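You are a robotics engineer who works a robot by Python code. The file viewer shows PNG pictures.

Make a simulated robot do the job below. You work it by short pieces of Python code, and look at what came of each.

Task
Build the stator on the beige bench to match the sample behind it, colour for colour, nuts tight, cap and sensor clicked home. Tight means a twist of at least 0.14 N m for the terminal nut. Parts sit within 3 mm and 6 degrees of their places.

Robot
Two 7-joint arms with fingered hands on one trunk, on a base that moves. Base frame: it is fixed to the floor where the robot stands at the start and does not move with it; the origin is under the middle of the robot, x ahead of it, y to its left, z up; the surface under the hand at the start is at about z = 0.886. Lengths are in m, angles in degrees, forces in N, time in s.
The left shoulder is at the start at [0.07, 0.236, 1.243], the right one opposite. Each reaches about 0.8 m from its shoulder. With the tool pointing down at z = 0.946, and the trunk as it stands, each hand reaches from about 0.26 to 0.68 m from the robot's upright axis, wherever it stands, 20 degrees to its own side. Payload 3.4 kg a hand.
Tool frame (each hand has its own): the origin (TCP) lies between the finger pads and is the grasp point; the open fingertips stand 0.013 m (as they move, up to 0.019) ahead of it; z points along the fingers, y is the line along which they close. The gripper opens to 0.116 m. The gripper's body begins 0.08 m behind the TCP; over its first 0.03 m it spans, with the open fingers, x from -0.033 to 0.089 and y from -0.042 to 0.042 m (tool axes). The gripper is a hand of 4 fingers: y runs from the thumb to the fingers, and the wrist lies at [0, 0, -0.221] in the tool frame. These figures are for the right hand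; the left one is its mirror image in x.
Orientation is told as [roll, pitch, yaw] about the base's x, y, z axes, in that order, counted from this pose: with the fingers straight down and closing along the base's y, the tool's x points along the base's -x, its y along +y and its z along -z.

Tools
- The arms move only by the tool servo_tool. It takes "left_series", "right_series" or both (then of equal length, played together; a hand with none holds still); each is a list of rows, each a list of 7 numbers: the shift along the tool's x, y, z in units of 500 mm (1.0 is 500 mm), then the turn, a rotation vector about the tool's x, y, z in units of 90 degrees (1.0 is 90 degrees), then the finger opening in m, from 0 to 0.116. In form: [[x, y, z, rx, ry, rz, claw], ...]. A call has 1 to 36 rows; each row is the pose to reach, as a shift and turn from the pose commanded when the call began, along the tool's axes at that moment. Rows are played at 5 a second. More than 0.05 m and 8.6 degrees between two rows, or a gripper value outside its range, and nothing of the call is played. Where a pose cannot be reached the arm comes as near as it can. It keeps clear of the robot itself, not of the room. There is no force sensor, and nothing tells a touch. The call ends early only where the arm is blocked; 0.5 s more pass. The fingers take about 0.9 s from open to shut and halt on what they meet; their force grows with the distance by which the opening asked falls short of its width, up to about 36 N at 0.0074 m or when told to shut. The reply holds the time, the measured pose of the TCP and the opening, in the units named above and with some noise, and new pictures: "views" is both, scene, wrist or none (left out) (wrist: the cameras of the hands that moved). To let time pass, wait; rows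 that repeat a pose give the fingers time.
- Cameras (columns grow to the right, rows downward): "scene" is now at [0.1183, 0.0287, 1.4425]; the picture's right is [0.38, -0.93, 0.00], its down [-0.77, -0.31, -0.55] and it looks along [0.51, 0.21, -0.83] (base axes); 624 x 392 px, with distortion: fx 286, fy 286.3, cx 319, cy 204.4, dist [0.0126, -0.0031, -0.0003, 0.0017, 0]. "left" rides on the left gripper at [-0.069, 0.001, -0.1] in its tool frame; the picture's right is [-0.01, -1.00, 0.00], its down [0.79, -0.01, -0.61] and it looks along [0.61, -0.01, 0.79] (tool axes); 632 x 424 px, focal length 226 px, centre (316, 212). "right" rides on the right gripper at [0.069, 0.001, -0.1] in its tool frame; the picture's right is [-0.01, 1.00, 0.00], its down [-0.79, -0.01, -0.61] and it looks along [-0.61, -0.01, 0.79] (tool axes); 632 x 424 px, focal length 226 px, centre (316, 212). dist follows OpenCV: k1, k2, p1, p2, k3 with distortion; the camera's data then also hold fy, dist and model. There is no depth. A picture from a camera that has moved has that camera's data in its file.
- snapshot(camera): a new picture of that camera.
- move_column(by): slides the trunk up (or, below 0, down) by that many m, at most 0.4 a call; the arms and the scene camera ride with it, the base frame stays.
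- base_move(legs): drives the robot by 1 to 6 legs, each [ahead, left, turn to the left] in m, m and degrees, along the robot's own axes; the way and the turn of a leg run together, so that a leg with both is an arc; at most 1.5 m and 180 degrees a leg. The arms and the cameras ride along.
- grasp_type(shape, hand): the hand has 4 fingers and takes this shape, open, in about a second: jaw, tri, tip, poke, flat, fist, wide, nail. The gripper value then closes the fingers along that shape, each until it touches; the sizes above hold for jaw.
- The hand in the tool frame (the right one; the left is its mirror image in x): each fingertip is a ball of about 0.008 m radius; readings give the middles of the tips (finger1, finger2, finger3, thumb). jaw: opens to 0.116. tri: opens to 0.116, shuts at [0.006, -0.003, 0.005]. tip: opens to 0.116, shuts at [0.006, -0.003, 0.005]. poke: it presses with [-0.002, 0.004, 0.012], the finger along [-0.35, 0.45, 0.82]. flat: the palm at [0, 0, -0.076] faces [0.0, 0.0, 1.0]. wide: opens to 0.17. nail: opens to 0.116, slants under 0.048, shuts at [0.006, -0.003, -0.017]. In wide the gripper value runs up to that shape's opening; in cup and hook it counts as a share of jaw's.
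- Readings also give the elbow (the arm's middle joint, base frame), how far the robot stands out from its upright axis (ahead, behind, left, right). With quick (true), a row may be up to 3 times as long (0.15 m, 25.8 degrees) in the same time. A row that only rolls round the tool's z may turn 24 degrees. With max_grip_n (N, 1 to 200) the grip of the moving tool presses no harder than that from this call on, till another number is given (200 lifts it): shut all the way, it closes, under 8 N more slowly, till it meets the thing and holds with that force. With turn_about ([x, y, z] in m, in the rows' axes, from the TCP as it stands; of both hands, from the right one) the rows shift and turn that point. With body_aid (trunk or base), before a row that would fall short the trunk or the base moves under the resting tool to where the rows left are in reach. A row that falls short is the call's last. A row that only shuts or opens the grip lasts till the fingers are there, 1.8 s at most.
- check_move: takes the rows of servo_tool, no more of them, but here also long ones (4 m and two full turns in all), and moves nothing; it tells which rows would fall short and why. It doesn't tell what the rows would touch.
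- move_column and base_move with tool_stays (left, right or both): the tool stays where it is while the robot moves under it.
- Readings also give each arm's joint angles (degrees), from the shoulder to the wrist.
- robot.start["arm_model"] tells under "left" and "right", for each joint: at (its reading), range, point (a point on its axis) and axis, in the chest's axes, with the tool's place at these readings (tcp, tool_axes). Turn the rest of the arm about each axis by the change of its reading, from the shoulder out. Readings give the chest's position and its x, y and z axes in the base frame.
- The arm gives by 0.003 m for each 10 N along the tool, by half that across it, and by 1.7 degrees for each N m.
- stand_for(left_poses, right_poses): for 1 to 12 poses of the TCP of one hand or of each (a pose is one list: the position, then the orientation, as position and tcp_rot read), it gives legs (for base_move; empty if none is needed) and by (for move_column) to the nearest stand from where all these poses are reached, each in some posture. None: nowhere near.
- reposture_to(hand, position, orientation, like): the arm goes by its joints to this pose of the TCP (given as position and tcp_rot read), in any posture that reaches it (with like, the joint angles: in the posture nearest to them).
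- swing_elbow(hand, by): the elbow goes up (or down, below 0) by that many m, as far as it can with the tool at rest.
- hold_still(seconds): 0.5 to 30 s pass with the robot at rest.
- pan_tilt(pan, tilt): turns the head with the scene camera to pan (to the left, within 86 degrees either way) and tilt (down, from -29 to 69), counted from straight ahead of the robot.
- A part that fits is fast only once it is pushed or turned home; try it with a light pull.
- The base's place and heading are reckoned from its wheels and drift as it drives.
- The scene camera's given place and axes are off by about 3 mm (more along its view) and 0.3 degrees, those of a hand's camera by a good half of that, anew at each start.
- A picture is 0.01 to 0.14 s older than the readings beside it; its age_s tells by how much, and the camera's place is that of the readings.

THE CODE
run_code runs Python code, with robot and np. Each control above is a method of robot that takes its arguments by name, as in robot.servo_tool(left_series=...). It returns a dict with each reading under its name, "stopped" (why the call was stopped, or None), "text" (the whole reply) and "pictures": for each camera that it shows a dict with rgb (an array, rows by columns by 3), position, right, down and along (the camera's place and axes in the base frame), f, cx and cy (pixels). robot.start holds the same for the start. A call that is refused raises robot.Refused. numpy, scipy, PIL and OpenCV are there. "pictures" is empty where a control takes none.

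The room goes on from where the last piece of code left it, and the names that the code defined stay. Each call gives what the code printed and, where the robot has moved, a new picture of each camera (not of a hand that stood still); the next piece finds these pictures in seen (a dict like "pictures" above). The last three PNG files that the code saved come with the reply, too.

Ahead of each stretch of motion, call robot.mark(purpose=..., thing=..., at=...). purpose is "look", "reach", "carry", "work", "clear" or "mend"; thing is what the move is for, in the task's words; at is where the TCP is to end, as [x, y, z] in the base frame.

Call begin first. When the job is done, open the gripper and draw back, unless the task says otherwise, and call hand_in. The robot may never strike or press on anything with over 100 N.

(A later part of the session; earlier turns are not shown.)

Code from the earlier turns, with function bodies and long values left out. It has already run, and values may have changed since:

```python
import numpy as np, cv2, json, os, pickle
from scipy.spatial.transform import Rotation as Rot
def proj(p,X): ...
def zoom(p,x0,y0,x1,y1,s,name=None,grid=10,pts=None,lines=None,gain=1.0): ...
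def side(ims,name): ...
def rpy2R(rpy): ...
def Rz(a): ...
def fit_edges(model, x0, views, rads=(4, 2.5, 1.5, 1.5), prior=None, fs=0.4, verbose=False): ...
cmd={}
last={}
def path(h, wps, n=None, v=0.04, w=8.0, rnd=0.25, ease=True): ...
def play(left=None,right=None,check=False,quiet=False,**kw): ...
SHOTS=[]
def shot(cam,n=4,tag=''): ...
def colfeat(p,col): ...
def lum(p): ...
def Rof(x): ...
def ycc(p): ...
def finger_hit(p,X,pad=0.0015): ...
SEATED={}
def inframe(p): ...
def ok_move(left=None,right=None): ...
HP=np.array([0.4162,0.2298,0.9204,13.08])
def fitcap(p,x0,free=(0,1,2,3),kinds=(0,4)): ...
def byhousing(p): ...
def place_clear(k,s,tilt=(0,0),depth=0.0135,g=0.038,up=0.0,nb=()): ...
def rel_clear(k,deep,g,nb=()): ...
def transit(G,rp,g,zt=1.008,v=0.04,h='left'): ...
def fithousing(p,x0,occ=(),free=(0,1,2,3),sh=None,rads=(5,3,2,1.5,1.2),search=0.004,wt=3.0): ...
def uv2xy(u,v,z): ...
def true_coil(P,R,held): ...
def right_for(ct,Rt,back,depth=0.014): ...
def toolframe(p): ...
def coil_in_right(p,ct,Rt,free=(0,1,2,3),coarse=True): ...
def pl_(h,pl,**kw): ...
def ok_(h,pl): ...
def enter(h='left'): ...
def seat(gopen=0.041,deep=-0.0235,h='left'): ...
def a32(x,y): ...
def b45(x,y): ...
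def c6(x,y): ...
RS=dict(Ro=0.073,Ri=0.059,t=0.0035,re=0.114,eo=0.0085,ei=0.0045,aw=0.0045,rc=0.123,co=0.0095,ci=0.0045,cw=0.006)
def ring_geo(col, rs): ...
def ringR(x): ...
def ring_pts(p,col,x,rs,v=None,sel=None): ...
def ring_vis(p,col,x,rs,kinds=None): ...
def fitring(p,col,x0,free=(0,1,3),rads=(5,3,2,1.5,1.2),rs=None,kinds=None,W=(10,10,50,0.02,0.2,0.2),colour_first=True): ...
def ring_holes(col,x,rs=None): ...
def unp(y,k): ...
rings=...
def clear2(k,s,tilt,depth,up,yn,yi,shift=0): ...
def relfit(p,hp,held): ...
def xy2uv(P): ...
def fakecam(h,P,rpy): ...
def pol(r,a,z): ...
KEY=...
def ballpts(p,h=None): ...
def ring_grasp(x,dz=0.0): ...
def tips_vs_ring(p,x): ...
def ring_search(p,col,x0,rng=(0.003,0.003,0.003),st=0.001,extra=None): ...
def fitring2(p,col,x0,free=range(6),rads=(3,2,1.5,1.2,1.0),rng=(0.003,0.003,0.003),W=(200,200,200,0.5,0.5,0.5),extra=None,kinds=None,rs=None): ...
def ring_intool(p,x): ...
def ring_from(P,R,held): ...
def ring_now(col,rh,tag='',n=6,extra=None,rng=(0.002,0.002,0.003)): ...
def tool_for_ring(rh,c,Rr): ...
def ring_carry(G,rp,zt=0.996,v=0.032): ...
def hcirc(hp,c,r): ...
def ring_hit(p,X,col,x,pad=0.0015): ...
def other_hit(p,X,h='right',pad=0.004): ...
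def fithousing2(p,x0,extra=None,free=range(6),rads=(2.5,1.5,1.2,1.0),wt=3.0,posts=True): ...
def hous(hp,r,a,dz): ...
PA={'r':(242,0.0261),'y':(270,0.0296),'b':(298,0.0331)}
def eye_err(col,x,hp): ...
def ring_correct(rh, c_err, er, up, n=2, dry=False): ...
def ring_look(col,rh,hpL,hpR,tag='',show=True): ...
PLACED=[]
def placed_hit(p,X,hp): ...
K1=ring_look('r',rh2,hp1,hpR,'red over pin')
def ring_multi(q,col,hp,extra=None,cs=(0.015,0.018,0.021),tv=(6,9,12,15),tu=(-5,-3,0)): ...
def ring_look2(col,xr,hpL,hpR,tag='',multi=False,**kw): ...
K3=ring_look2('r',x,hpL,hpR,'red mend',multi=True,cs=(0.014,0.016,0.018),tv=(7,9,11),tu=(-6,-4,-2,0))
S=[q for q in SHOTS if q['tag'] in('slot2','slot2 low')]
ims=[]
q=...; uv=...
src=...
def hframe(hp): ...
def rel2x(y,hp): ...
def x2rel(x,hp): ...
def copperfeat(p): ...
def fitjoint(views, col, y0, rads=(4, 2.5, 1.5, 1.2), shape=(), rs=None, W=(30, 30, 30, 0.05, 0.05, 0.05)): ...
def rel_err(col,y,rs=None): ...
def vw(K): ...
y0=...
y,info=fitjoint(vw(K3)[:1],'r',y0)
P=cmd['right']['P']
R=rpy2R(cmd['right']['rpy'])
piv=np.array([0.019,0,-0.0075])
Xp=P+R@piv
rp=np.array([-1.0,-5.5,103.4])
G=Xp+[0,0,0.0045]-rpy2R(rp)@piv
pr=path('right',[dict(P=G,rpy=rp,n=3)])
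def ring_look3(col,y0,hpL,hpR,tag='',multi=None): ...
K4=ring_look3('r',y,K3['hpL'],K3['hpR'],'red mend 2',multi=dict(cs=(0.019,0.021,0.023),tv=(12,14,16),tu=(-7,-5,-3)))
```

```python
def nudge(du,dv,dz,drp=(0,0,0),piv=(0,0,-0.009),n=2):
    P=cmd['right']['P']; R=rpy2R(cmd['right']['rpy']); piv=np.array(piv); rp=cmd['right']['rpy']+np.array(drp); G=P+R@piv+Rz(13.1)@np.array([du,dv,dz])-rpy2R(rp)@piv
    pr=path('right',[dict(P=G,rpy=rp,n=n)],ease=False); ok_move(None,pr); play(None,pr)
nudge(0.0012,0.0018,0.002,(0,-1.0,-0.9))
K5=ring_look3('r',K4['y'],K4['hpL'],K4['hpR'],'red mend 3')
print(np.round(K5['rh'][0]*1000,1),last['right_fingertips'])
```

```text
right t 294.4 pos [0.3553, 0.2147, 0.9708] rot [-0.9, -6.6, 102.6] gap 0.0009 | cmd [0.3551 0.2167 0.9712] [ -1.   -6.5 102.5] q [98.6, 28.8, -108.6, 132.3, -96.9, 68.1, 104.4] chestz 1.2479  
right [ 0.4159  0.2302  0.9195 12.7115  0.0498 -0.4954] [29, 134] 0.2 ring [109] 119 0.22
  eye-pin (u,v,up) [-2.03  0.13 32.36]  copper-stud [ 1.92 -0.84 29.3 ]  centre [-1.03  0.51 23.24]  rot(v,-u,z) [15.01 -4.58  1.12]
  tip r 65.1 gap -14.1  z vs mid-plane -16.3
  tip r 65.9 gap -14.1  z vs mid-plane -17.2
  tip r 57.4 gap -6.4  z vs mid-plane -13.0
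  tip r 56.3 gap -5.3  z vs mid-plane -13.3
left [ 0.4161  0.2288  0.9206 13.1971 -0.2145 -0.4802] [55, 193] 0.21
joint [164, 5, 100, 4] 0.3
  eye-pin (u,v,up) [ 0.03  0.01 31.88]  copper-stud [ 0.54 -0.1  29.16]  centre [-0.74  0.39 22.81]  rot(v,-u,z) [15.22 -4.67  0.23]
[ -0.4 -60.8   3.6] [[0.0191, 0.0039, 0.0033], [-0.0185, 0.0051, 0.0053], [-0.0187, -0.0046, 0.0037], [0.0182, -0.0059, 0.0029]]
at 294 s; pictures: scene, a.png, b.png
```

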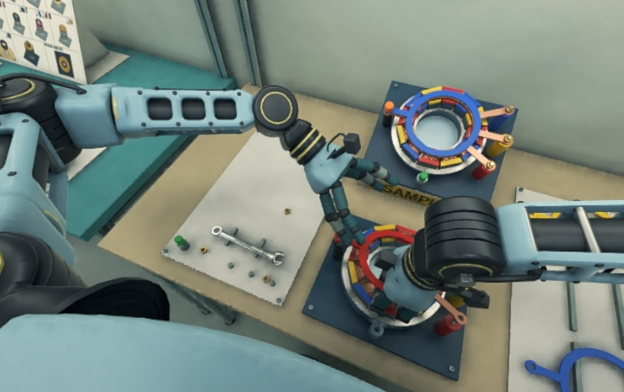

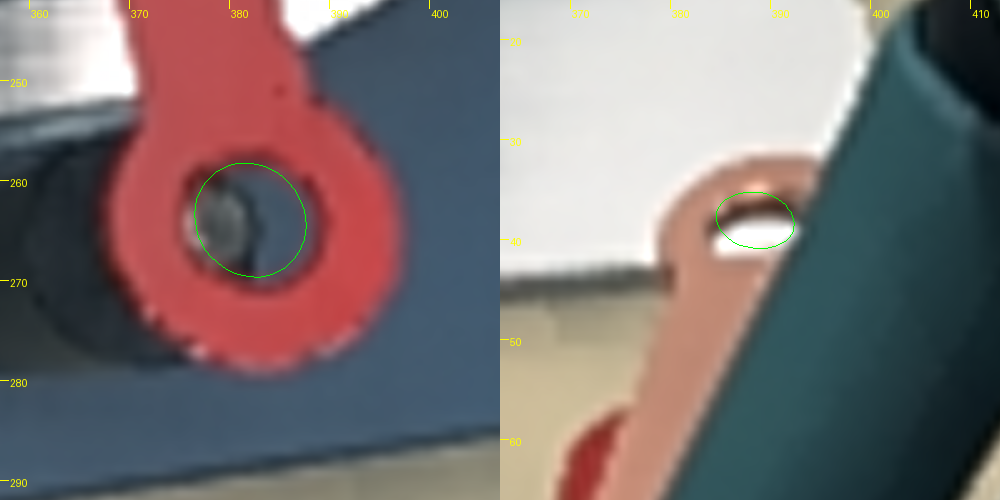

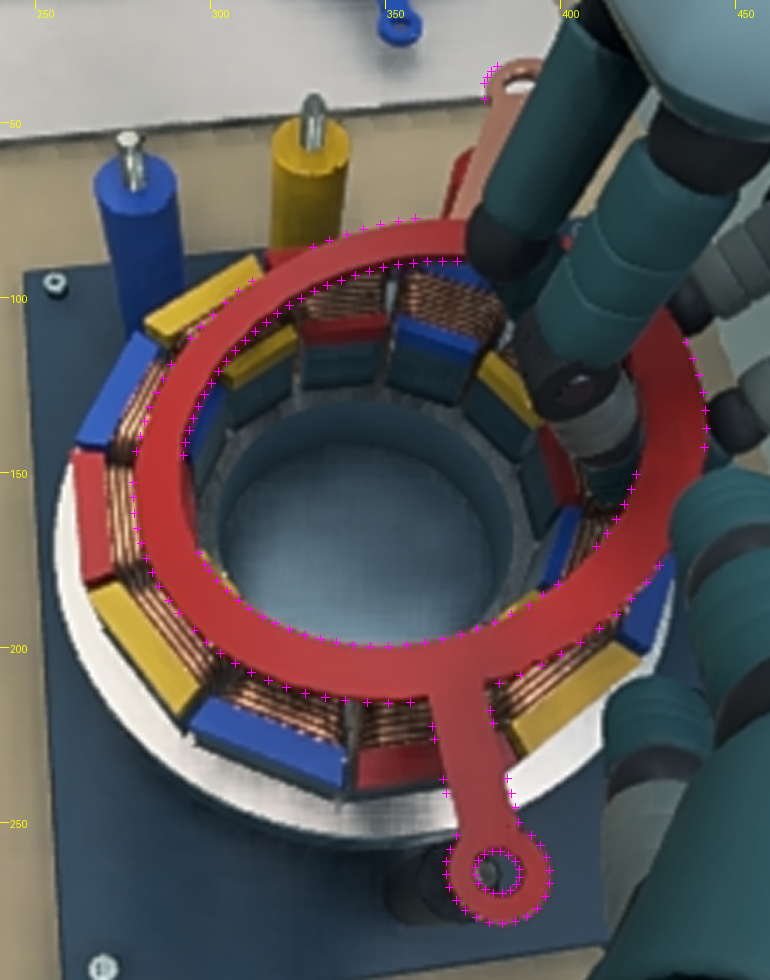

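```python
P=cmd['right']['P']; R=rpy2R(cmd['right']['rpy']); piv=np.array([0.019,0,-0.009]); Xp=P+R@piv; rp0=cmd['right']['rpy'].copy()
def at(du,dz,dp): rp=rp0+[0,dp,0]; return dict(P=Xp+Rz(13.1)@[du,0,dz]-rpy2R(rp)@piv,rpy=rp)
pr=path('right',[dict(at(0.0003,-0.007,0),n=2),dict(at(0.0003,-0.0105,2.8),n=3)],ease=False); ok_move(None,pr); play(None,pr)
K6=ring_look3('r',K5['y'],K5['hpL'],K5['hpR'],'red mend 4',multi=dict(cs=(0.014,0.016,0.018),tv=(8,10,12),tu=(-6,-4,-2)))
print(np.round(K6['rh'][0]*1000,1),last['right_fingertips'])
```

```text
right t 296.2 pos [0.3557, 0.2151, 0.9593] rot [-1.0, -3.8, 102.3] gap 0.0015 | cmd [0.3555 0.2164 0.9598] [ -1.   -3.7 102.5] q [97.8, 25.8, -109.8, 130.3, -97.4, 69.7, 105.8] chestz 1.2479  
right [ 0.4159  0.2307  0.9191 13.1613  0.1844 -0.2232] [30, 169] 0.17 ring [109] 122 0.25
  eye-pin (u,v,up) [ 0.65  0.17 20.52]  copper-stud [ 0.09  0.34 23.64]  centre [-0.1   0.23 16.9 ]  rot(v,-u,z) [10.2  -1.88 -0.22]
  tip r 68.1 gap -11.9  z vs mid-plane -16.7
  tip r 66.8 gap -13.2  z vs mid-plane -15.2
  tip r 58.2 gap -7.2  z vs mid-plane -13.6
  tip r 57.6 gap -6.6  z vs mid-plane -13.7
left [ 0.416   0.2286  0.9205 13.1698 -0.1662 -0.5513] [68, 231] 0.26
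joint [157, 21, 92, 4] 0.32
  eye-pin (u,v,up) [ 0.53  0.07 20.54]  copper-stud [ 0.85 -0.   22.9 ]  centre [ 0.21  0.14 16.42]  rot(v,-u,z) [10.43 -2.12  0.03]
[ -1.2 -61.9  -1.2] [[0.0193, 0.0055, 0.0037], [-0.0186, 0.0045, 0.0036], [-0.0187, -0.0046, 0.0037], [0.0182, -0.0059, 0.0029]]
at 296 s; pictures: scene, right, a.png, b.png
```

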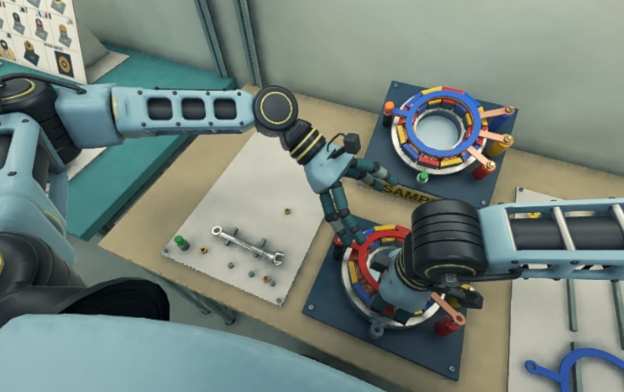

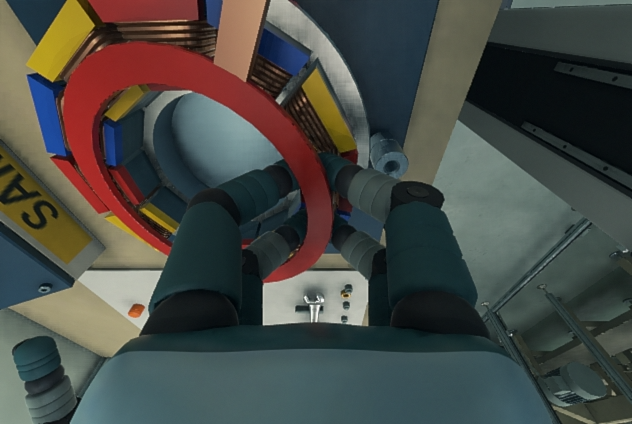

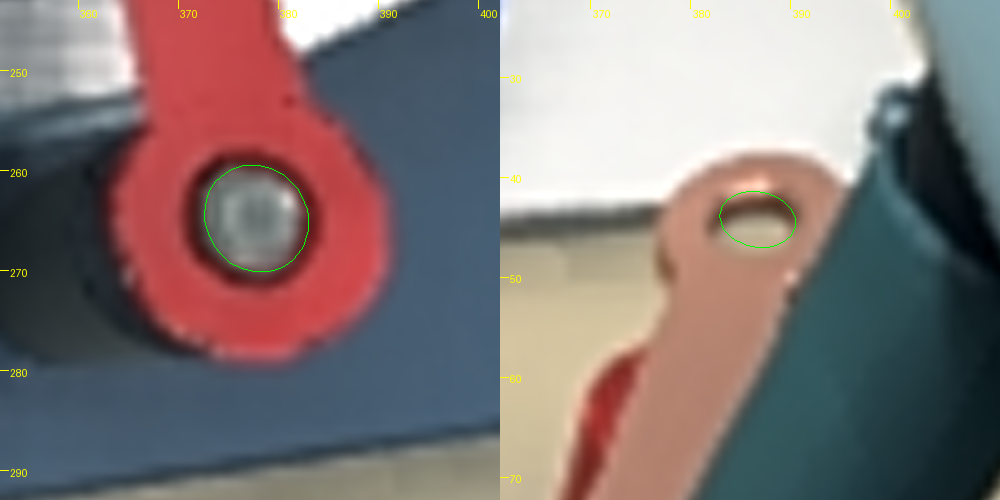

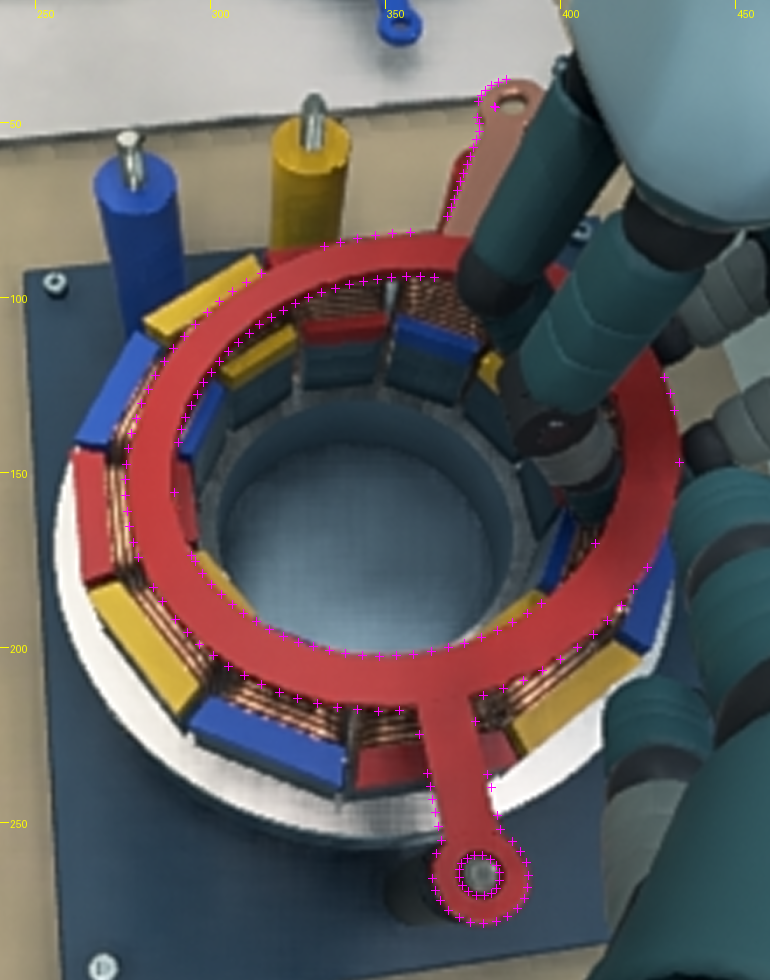

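```python
P=cmd['right']['P'].copy(); rp=cmd['right']['rpy'].copy(); P1=P+Rz(13.1)@[-0.0004,0,0.0005]
pr=[(P1,rp,0.004),(P1,rp,0.0075),(P1,rp,0.011)]; play(None,pr)
K7=ring_look3('r',K6['y'],K6['hpL'],K6['hpR'],'red mend 5',multi=dict(cs=(0.006,0.009,0.012,0.015),tv=(2,5,8),tu=(-3,-1,1)))
print(np.round(K7['rh'][0]*1000,1),last['right_fingertips'])
```

```text
right t 297.9 pos [0.3552, 0.215, 0.9603] rot [-0.8, -3.6, 102.5] gap 0.0121 | cmd [0.3551 0.2163 0.9603] [ -1.   -3.7 102.5] q [97.9, 25.8, -109.5, 130.3, -96.9, 70.0, 105.6] chestz 1.2479  
right [ 0.416   0.2313  0.9183 13.1778  0.6594 -0.1396] [30, 214] 0.22 ring [91] 115 0.23
  eye-pin (u,v,up) [0.09 0.07 3.49]  copper-stud [0.34 0.01 5.02]  centre [0.21 0.08 4.16]  rot(v,-u,z) [0.19 0.35 0.06]
  tip r 79.5 gap -0.5  z vs mid-plane 8.7
  tip r 78.6 gap -1.4  z vs mid-plane 9.7
  tip r 52.0 gap -1.0  z vs mid-plane 9.8
  tip r 51.8 gap -0.8  z vs mid-plane 7.2
left [ 0.4159  0.2288  0.9206 13.1376 -0.2513 -0.701 ] [73, 293] 0.21
joint [153, 90, 10] 0.39
  eye-pin (u,v,up) [ 0.79 -0.1   4.33]  copper-stud [0.28 0.03 4.31]  centre [ 0.53 -0.1   4.1 ]  rot(v,-u,z) [ 0.42 -0.11 -0.13]
[ -0.4 -62.6  12.9] [[0.0193, 0.0143, 0.0033], [-0.0196, 0.0138, 0.0046], [-0.0196, -0.014, 0.0049], [0.0191, -0.0148, 0.0053]]
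at 298 s; pictures: scene, right, a.png, b.png
```

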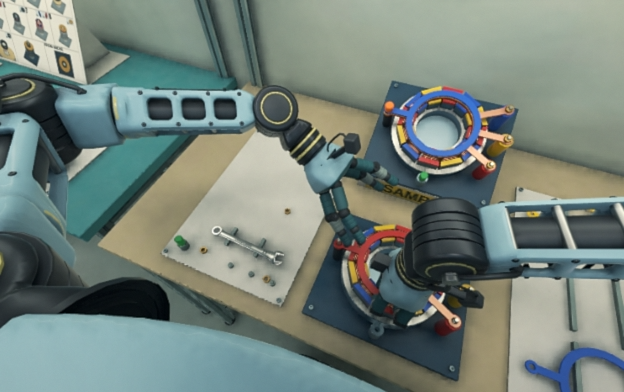

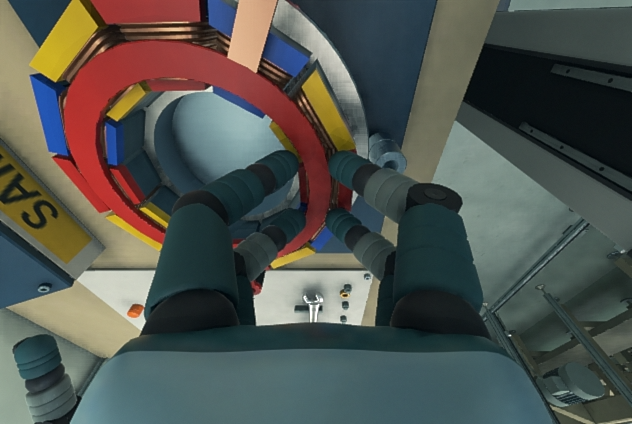

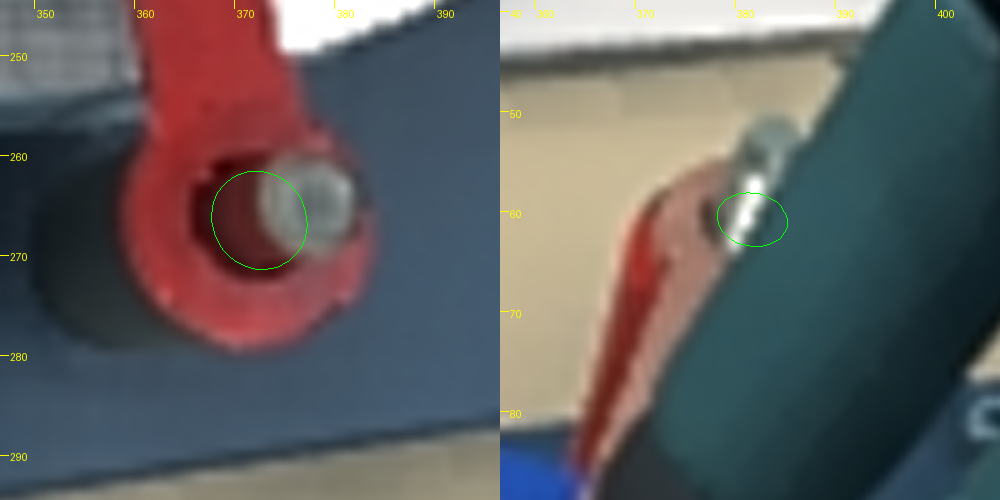

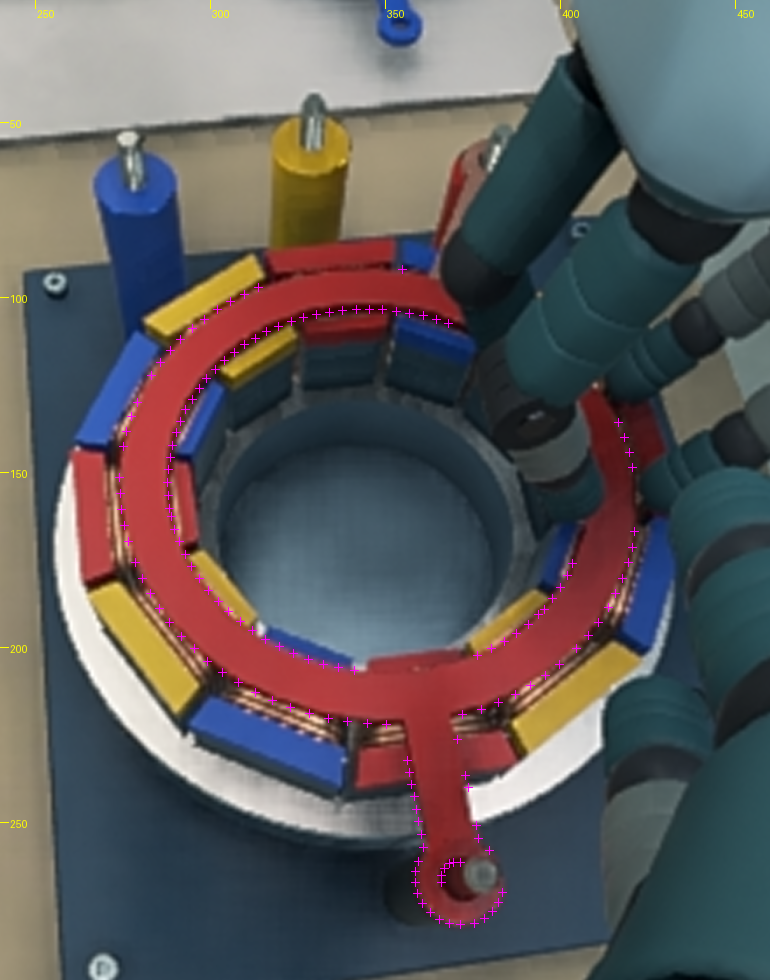

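```python
PLACED.append('r'); print('red final',K7['y'])
RL=dict(hpL=K7['hpL'],hpR=K7['hpR'])
def ring_approach(col,name,g=0.028,zh=0.03):
    G,rp=ring_grasp(rings[col]); P0=cmd['right']['P'].copy(); r0=cmd['right']['rpy'].copy(); d=G-P0; d[2]=0; u=d/np.linalg.norm(d)
    robot.mark(purpose='clear',thing=name[0],at=[P0[0],P0[1],0.985])
    pr=path('right',[dict(dP=[0,0,0.004],g=0.02,n=1),dict(P=[P0[0],P0[1],0.985],v=0.014)],ease=False); ok_move(None,pr); play(None,pr,quiet=True)
    robot.mark(purpose='reach',thing=name[1],at=G.tolist())
    pr=path('right',[dict(P=np.r_[(P0+0.03*u)[:2],1.002],rpy=r0+(rp-r0)*0.2,v=0.025),dict(P=np.r_[(P0+0.2*u)[:2],1.002],rpy=r0+(rp-r0)*0.7,g=g,v=0.042),
        dict(P=G+[0,0,zh+0.02]-0.015*u,rpy=rp,v=0.042),dict(P=G+[0,0,zh],v=0.02)]); ok_move(None,pr); play(None,pr)
    p=inframe(shot('right',8,'hover ring '+col))
    x,info=fitring2(p,col,rings[col],free=(0,1,2,3),rng=(0.006,0.006,0.002),rads=(5,3,2,1.5,1.2,1.0),W=(100,100,200,0.1,0.5,0.5)); print(np.round(x,4),info['n'],info['N'],round(info['med'],2))
    zoom(p,30,0,430,320,3,'a.png',grid=50,pts=info['pts']); return p,x,info
p,x,info=ring_approach('y',('red ring','yellow ring'))
O=inframe(shot('left',8,'obs red placed')); zoom(O,240,15,460,295,3.5,'b.png',grid=50)
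```

```text
red final [ 0.0005 -0.0001  0.0041  0.418  -0.1144 -0.1326]
right t 303.3 pos [0.6925, -0.0841, 0.9302] rot [0.2, 0.1, 102.8] gap 0.0271 | cmd [ 0.6918 -0.0827  0.932 ] [  0.    0.  102.7] q [91.8, 52.6, -111.2, 67.8, -81.3, 72.3, 14.2] chestz 1.246  
[  0.7496  -0.0662   0.9013 102.6534   0.       0.    ] [127] 132 0.24
at 303 s; pictures: scene, right, a.png, b.png
```

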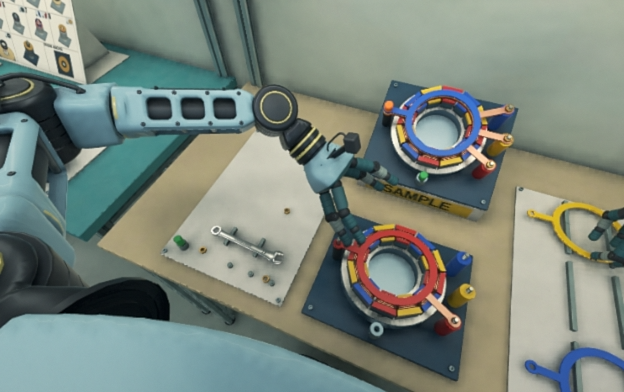

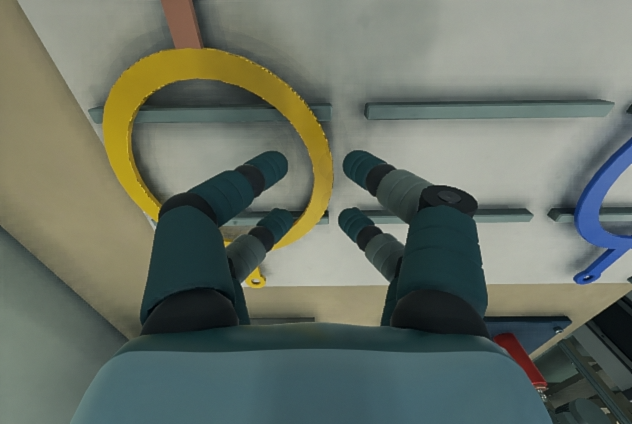

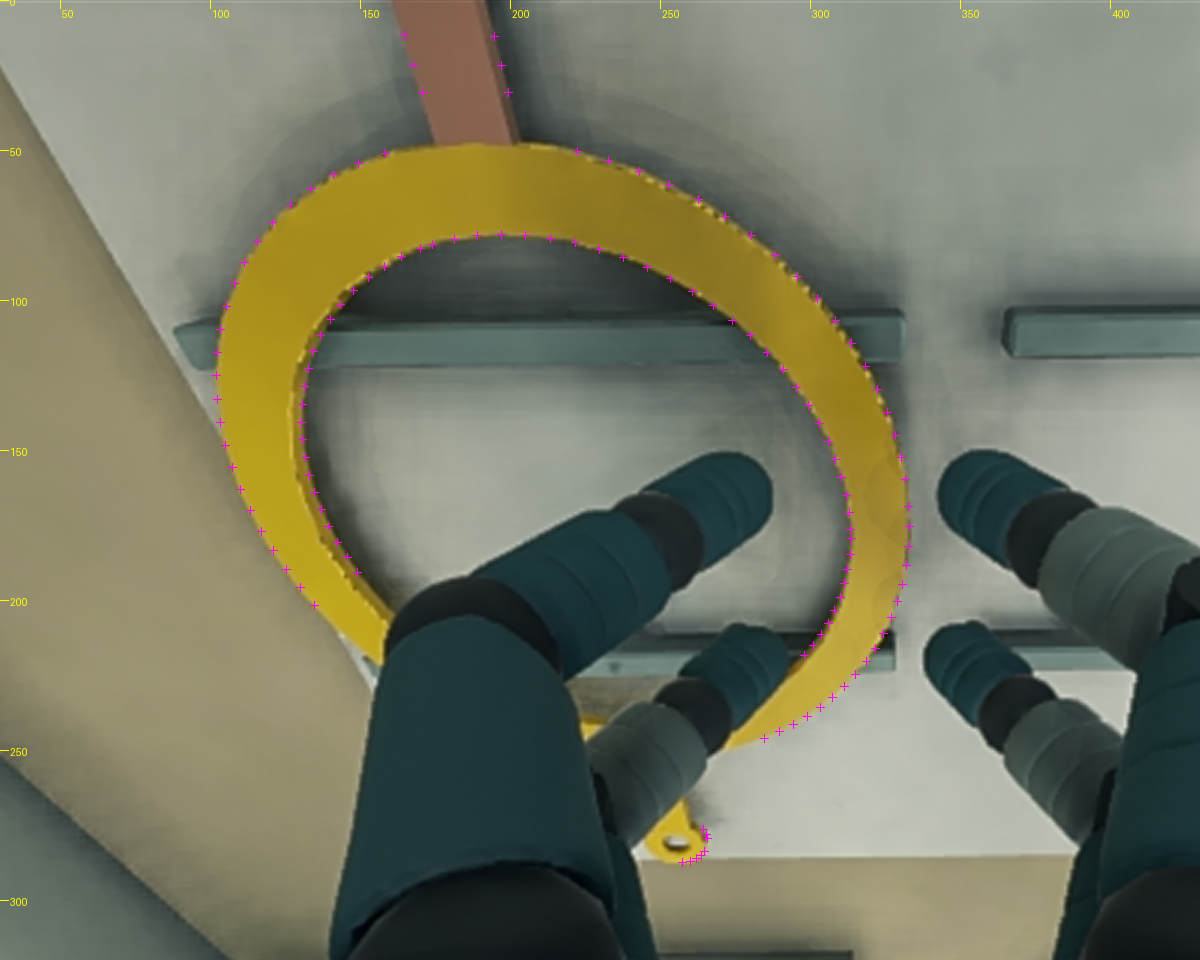

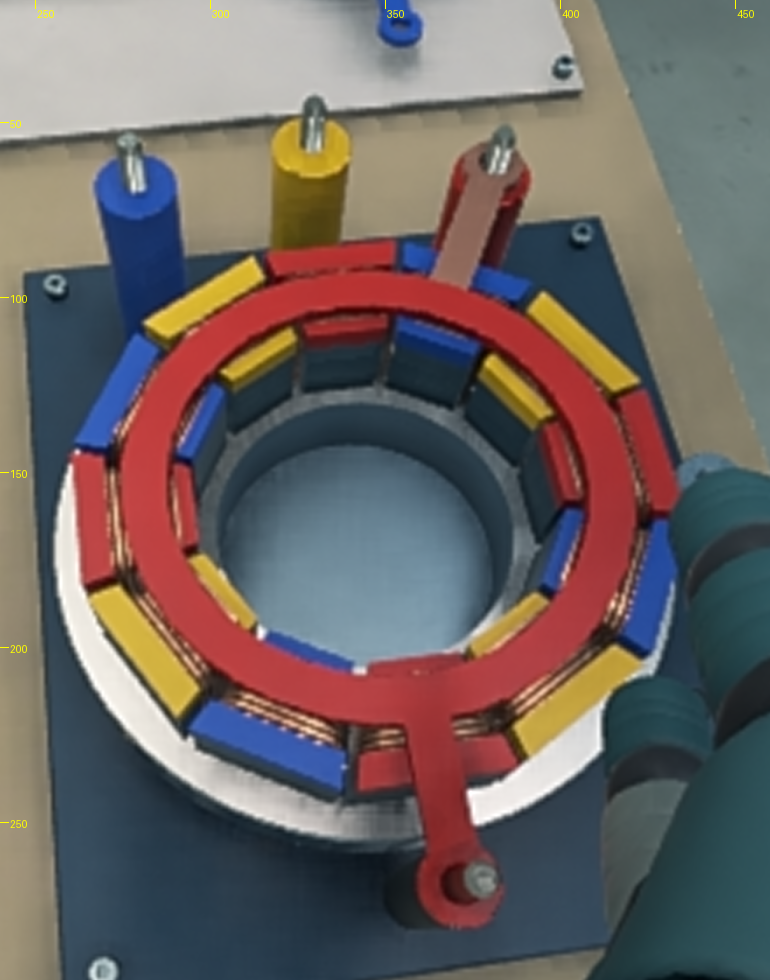

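```python
RS.update(cw=0.0063)
def ring_down(col,x,dz=0.0,g=0.022):
    G,rp=ring_grasp(x,dz)
    pr=path('right',[dict(P=G+[0,0,0.016],rpy=rp,v=0.016),dict(P=G,g=g,v=0.009)]); ok_move(None,pr); play(None,pr)
    p=inframe(shot('right',8,'down ring '+col))
    x6,info=fitring2(p,col,x); print(np.round(x6,4),info['n'],info['N'],round(info['med'],2)); tips_vs_ring(p,x6)
    rh=ring_intool(p,x6); print('in tool',np.round(rh[0]*1000,1),'band mid-plane z in tool %.1f'%((rh[0]+rh[1]@[0,0.0655,-0.0015])[2]*1000))
    zoom(p,30,0,430,320,3,'a.png',grid=50,pts=info['pts']); return p,x6,rh
p,x6,rh=ring_down('y',x)
```

```text
right t 304.7 pos [0.6895, -0.0806, 0.9032] rot [0.2, 0.1, 102.8] gap 0.0212 | cmd [ 0.6886 -0.0799  0.9048] [  0.    0.  102.7] q [88.8, 51.7, -111.4, 67.2, -81.7, 69.2, 14.7] chestz 1.246  
[  0.7501  -0.0663   0.8997 102.8377   0.1675  -0.4518] [126] 129 0.21
  tip r 82.9 gap 2.9  z vs mid-plane 2.7
  tip r 84.1 gap 4.1  z vs mid-plane 2.4
  tip r 47.6 gap 3.4  z vs mid-plane 1.8
  tip r 48.3 gap 2.7  z vs mid-plane 1.9
in tool [  0.2 -62.9   5.2] band mid-plane z in tool 7.2
at 305 s; pictures: scene, right, a.png
```

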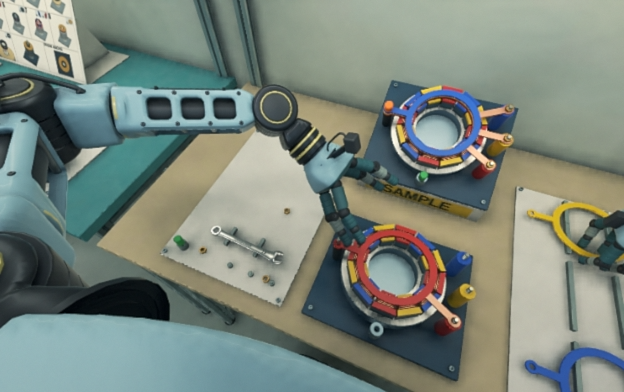

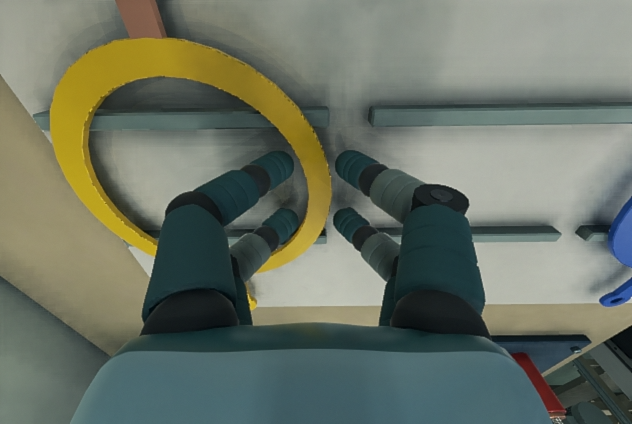

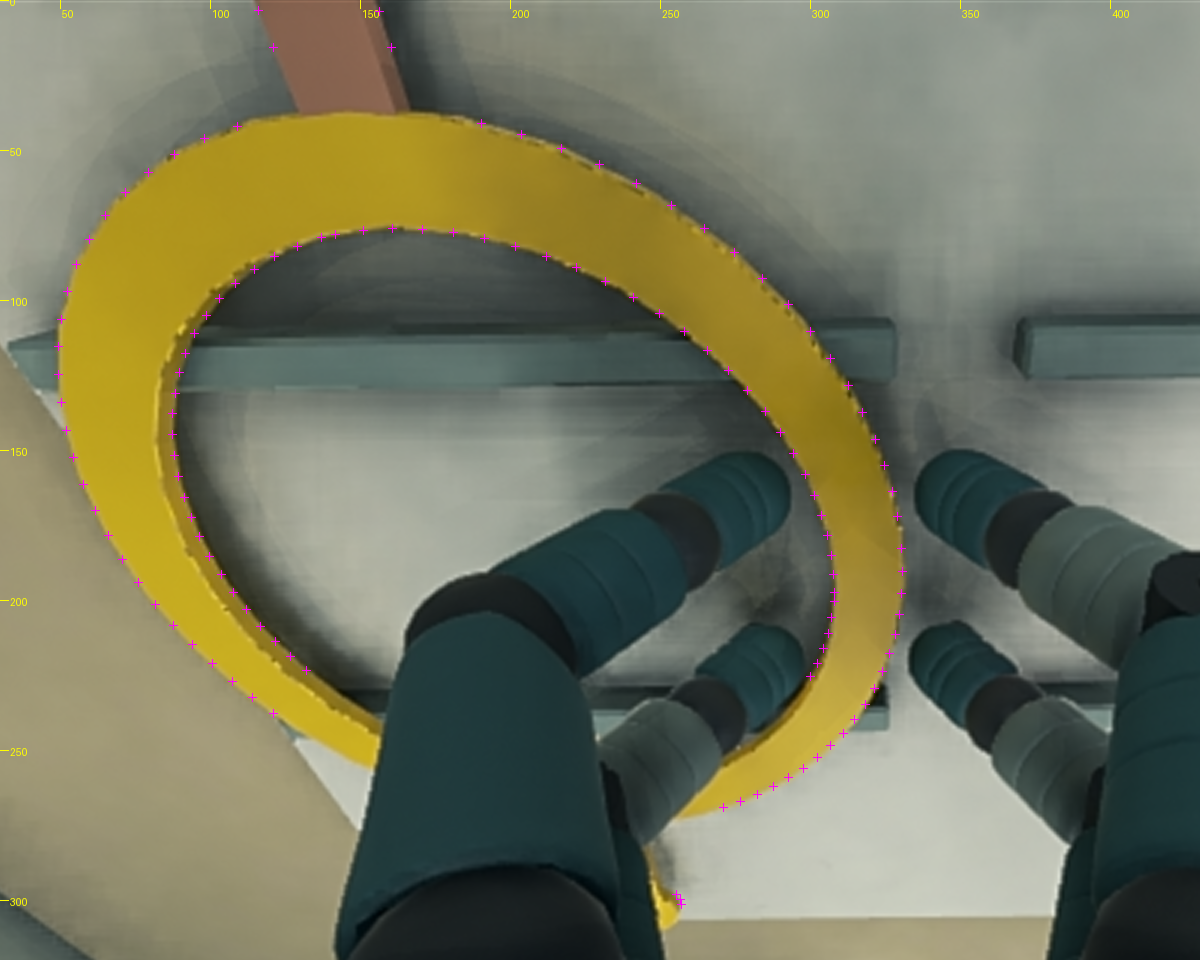

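```python
def ring_grip(col,name,x6,dz,force=18):
    P=cmd['right']['P']+[0,0,dz]; rp=cmd['right']['rpy'].copy(); g=cmd['right']['g']
    play(None,[(P,rp,g)]*2+[(P,rp,0.0)]*4,max_grip_n=force)
    pg=inframe(shot('right',6,'gripped ring '+col)); xg,ig=fitring2(pg,col,x6,rng=(0.002,0.002,0.002)); print(np.round(xg,4),ig['n'],round(ig['med'],2)); tips_vs_ring(pg,xg)
    rh=ring_intool(pg,xg); zb=(rh[0]+rh[1]@[0,0.0655,-0.0015])[2]; print('band mid-plane z in tool %.1f'%(zb*1000),last['right_fingertips'])
    if not 0.0032<zb<0.0064: raise RuntimeError('band height off')
    robot.mark(purpose='carry',thing=name,at=pol(0.0625,193.08,0.962).tolist())
    pr=path('right',[dict(dP=[0,0,0.02],v=0.007)]); ok_move(None,pr); play(None,pr)
    rh1,p,x,info=ring_now(col,rh,'lifted ring '+col); tips_vs_ring(p,x); print('band mid-plane z in tool %.1f'%((rh1[0]+rh1[1]@[0,0.0655,-0.0015])[2]*1000))
    zoom(p,30,0,430,320,3,'a.png',grid=50,pts=info['pts']); return rh1
rh1=ring_grip('y','yellow ring',x6,-0.0015)
```

```text
right t 306.8 pos [0.6886, -0.0802, 0.9018] rot [0.2, 0.1, 102.8] gap 0.0086 | cmd [ 0.6886 -0.0799  0.9033] [  0.    0.  102.7] q [88.3, 51.1, -112.4, 66.5, -81.2, 68.0, 14.4] chestz 1.2509  
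[  0.7504  -0.0668   0.9012 102.5613   0.0824  -0.1709] [111] 0.26
  tip r 77.6 gap -2.4  z vs mid-plane -0.9
  tip r 76.8 gap -3.2  z vs mid-plane 0.5
  tip r 54.9 gap -3.9  z vs mid-plane -0.7
  tip r 55.2 gap -4.2  z vs mid-plane -0.2
band mid-plane z in tool 3.9 [[0.0194, 0.0122, 0.0048], [-0.0192, 0.011, 0.0034], [-0.0189, -0.012, 0.0045], [0.0183, -0.0111, 0.004]]
right t 308.3 pos [0.6897, -0.081, 0.9217] rot [0.3, 0.1, 102.8] gap 0.0086 | cmd [ 0.6886 -0.0799  0.9233] [  0.    0.  102.7] q [90.7, 52.3, -111.7, 68.1, -81.4, 70.7, 14.9] chestz 1.2509  
lifted ring y [  0.7505  -0.0668   0.9191 102.665    0.0422   1.5072] [108] 0.19 in tool [  0.8 -63.3   4.3] turned [-1.65 -0.33 -0.1 ]
  tip r 76.0 gap -4.0  z vs mid-plane -1.6
  tip r 76.8 gap -3.2  z vs mid-plane 0.3
  tip r 54.9 gap -3.9  z vs mid-plane -0.2
  tip r 55.2 gap -4.2  z vs mid-plane 0.5
band mid-plane z in tool 4.1
at 308 s; pictures: scene, right, a.png
```

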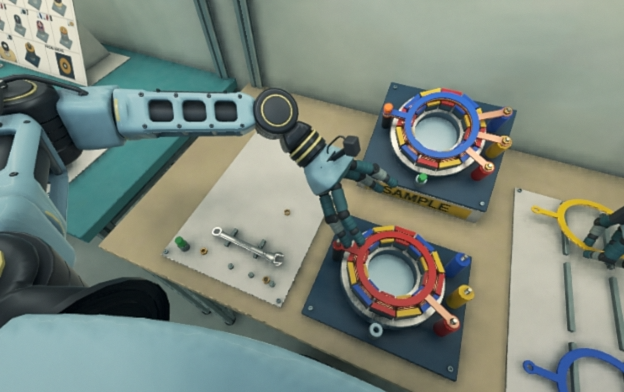

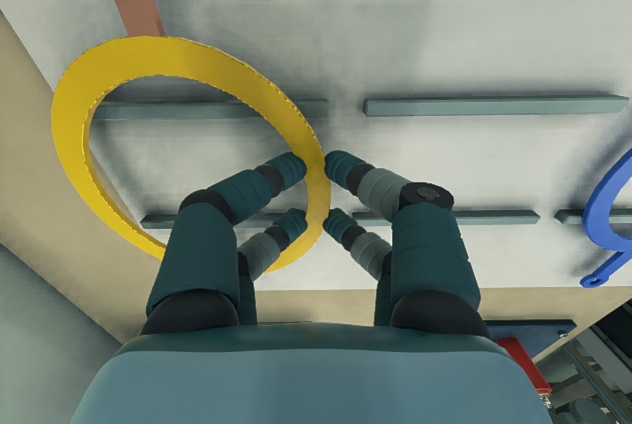

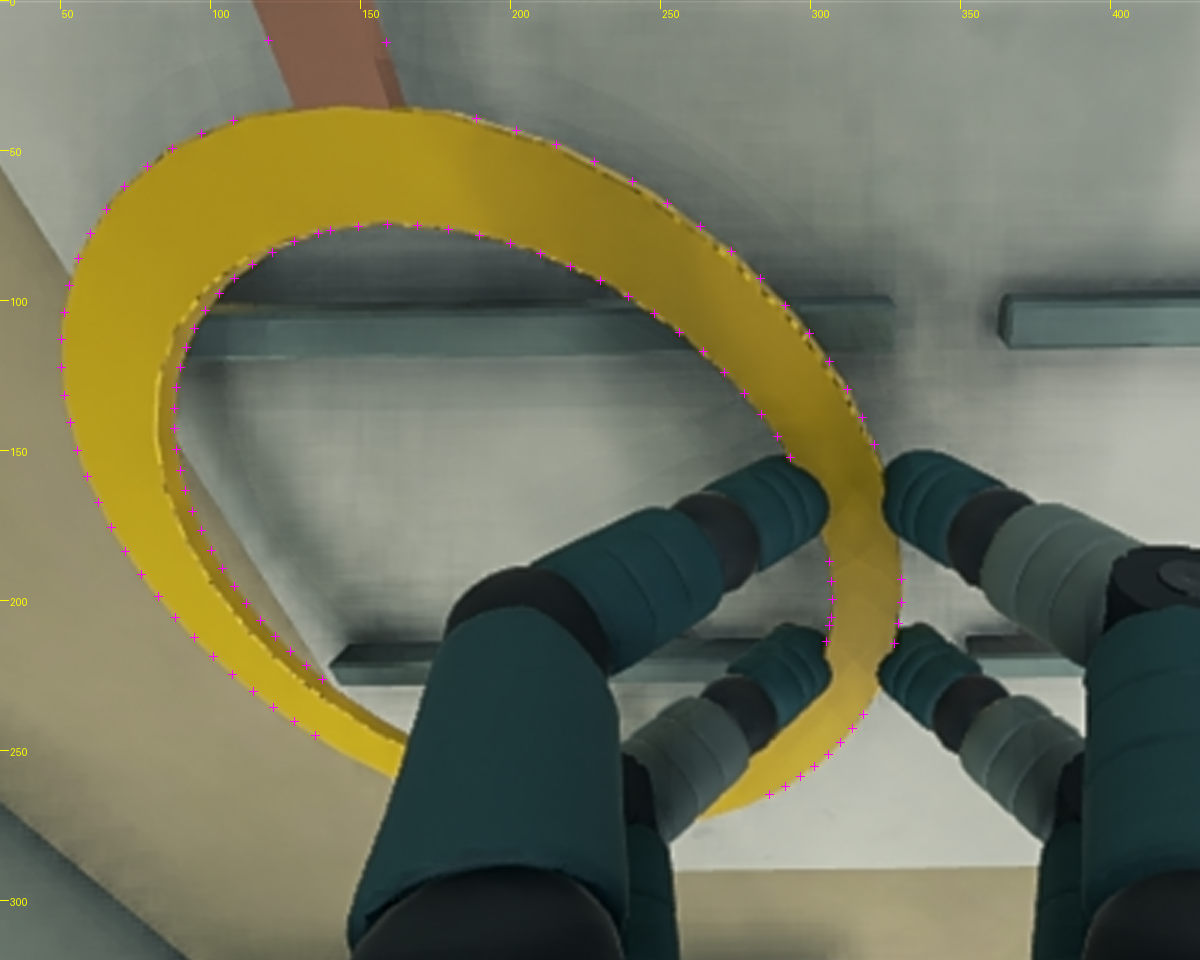

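```python
def ring_to_hover(col,rh,up=0.0365,droop=1.0):
    hp=RL['hpR']; o,Rh=hframe(hp); piv=np.array([0,0,0.004]); Rd=Rot.from_rotvec([-droop,0,0],degrees=True).as_matrix(); rhp=(piv+Rd@(rh[0]-piv),Rd@rh[1])
    G,rp=tool_for_ring(rhp,np.r_[0.4152,0.2308,0.9447+up],Rz(103.1))
    P0=cmd['right']['P'].copy(); r0=cmd['right']['rpy'].copy(); d=G-P0; d[2]=0; u=d/np.linalg.norm(d); zt=0.997
    pr=path('right',[dict(P=np.r_[(P0+0.02*u)[:2],zt-0.04],v=0.018),dict(P=np.r_[(P0+0.08*u)[:2],zt],rpy=r0+(rp-r0)*0.5,v=0.028),dict(P=np.r_[(G-0.035*u)[:2],zt],rpy=rp,v=0.036),dict(P=G,v=0.018)])
    print(len(pr)); ok_move(None,pr); play(None,pr)
    K=ring_look3(col,np.array([0,0,up,0,0,0]),RL['hpL'],hp,'hover ring '+col); rh=K['rh']
    print('in tool',np.round(rh[0]*1000,1),'band mid-plane z in tool %.1f'%((rh[0]+rh[1]@[0,0.0655,-0.0015])[2]*1000)); return K
K1=ring_to_hover('y',rh1)
```

```text
18
right t 313.1 pos [0.3538, 0.2175, 0.9837] rot [-2.1, 0.5, 103.2] gap 0.0086 | cmd [0.3533 0.2172 0.9838] [ -2.5   0.4 103.1] q [99.3, 22.4, -106.0, 129.4, -93.4, 76.0, 106.8] chestz 1.2499  
right [ 0.4159  0.2292  0.919  12.9706 -0.0921 -0.4121] [29, 135] 0.2 ring [106] 110 0.22
  eye-pin (u,v,up) [-0.06  1.57 37.05]  copper-stud [ 0.96  1.58 30.9 ]  centre [ 0.42  1.57 35.79]  rot(v,-u,z) [ 0.93 -0.64  0.25]
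  tip r 76.3 gap -3.7  z vs mid-plane -2.0
  tip r 77.1 gap -2.9  z vs mid-plane -0.4
  tip r 55.2 gap -4.2  z vs mid-plane -0.3
  tip r 54.4 gap -3.4  z vs mid-plane 0.9
left [ 0.416   0.2286  0.9206 13.1409 -0.2852 -0.6398] [57, 193] 0.22
joint [161, 54, 89, 2] 0.34
  eye-pin (u,v,up) [ 0.25  1.21 37.32]  copper-stud [ 1.14  1.23 30.9 ]  centre [ 0.67  1.22 35.93]  rot(v,-u,z) [ 1.33 -0.71  0.22]
in tool [  0.7 -63.5   5.7] band mid-plane z in tool 3.8
at 313 s; pictures: scene, right, a.png, b.png
```

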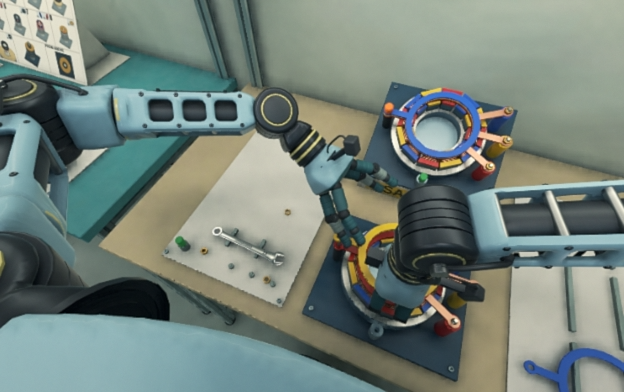

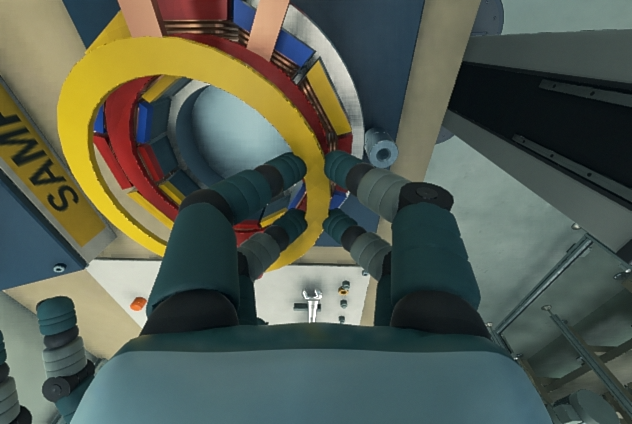

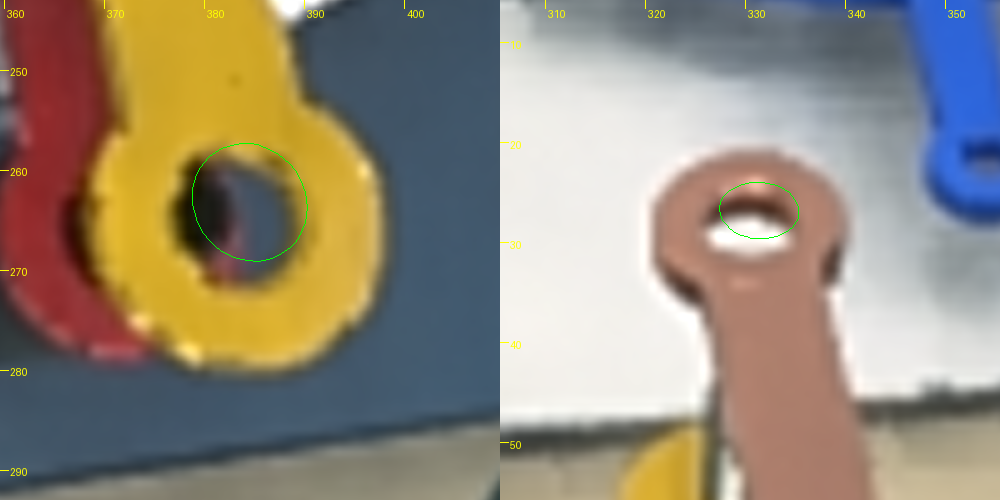

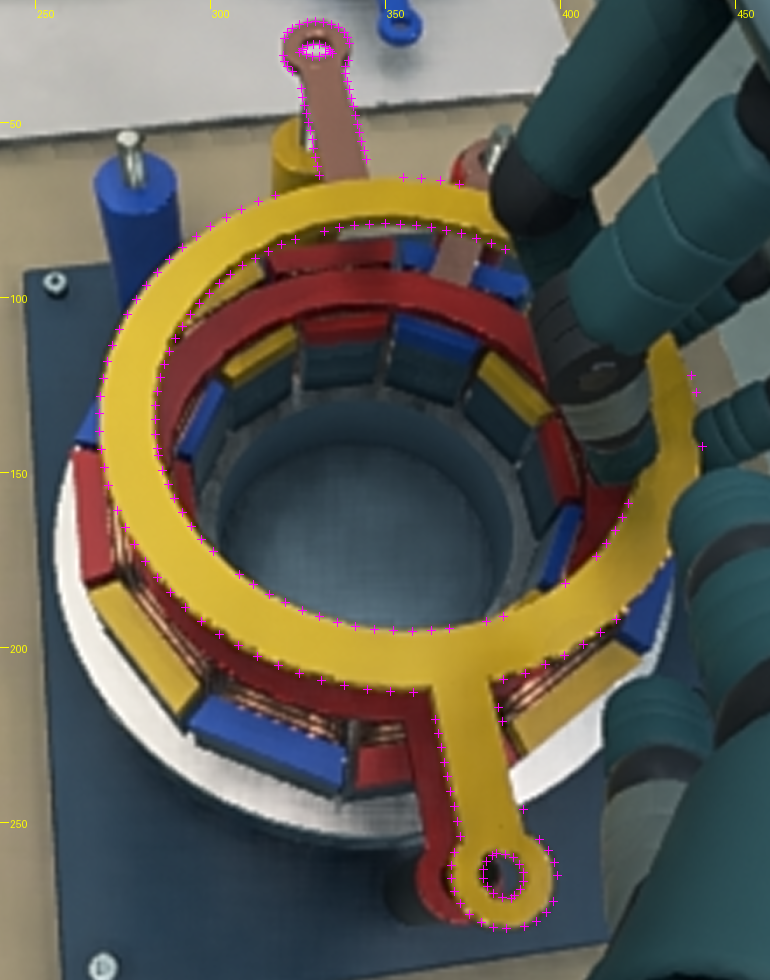

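```python
BIAS=np.array([0.0005,0,0])
def ring_step(col,K,up,n=2,gain=1.0,droop=0.2,tag='',look=True,up0=None):
    y=K['y']; c=(y[:3]-BIAS)*[gain,gain,1]; er=y[3:6]*[1,1,gain]+[droop,0,0]
    G,rp=ring_correct(K['rh'],c,er,up); w=[]
    if up0 is not None: w.append(dict(P=ring_correct(K['rh'],c,er,up0)[0],rpy=rp,n=1))
    pr=path('right',w+[dict(P=G,rpy=rp,n=n)],ease=False); ok_move(None,pr); play(None,pr)
    if not look: return K
    K2=ring_look3(col,np.array([0,0,up,0,0,0]),K['hpL'],K['hpR'],tag+' '+col); rh=K2['rh']
    print('in tool',np.round(rh[0]*1000,1),'band z %.1f'%((rh[0]+rh[1]@[0,0.0655,-0.0015])[2]*1000),'turned',np.round(Rot.from_matrix(rh[1]@K['rh'][1].T).as_rotvec(degrees=True),2)); return K2
K2=ring_step('y',K1,0.0325,tag='aligned')
```

```text
right t 314.0 pos [0.3544, 0.2157, 0.9769] rot [-3.6, 1.1, 102.7] gap 0.0086 | cmd [0.3533 0.2163 0.9787] [ -4.    1.1 102.8] q [99.2, 21.2, -107.2, 129.9, -95.6, 76.2, 109.2] chestz 1.2499  
right [ 0.4158  0.2302  0.9197 12.9964  0.0788 -0.6031] [29, 127] 0.25 ring [102] 109 0.27
  eye-pin (u,v,up) [ 0.55 -0.64 31.18]  copper-stud [ 0.15 -0.64 28.36]  centre [ 0.36 -0.64 31.5 ]  rot(v,-u,z) [-0.35  0.17 -0.1 ]
  tip r 76.3 gap -3.7  z vs mid-plane -1.9
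  tip r 77.2 gap -2.8  z vs mid-plane -0.3
  tip r 55.2 gap -4.2  z vs mid-plane -0.2
  tip r 55.3 gap -4.3  z vs mid-plane 1.3
left [ 0.4161  0.2285  0.9204 13.1992 -0.2354 -0.6504] [63, 194] 0.24
joint [170, 55, 94, 1] 0.32
  eye-pin (u,v,up) [ 0.93 -0.85 31.25]  copper-stud [-0.15 -0.85 28.33]  centre [ 0.42 -0.85 31.53]  rot(v,-u,z) [-0.18  0.14 -0.26]
in tool [  0.8 -63.6   5.9] band z 3.9 turned [-0.03 -0.01  0.11]
at 314 s; pictures: scene, right, a.png, b.png
```

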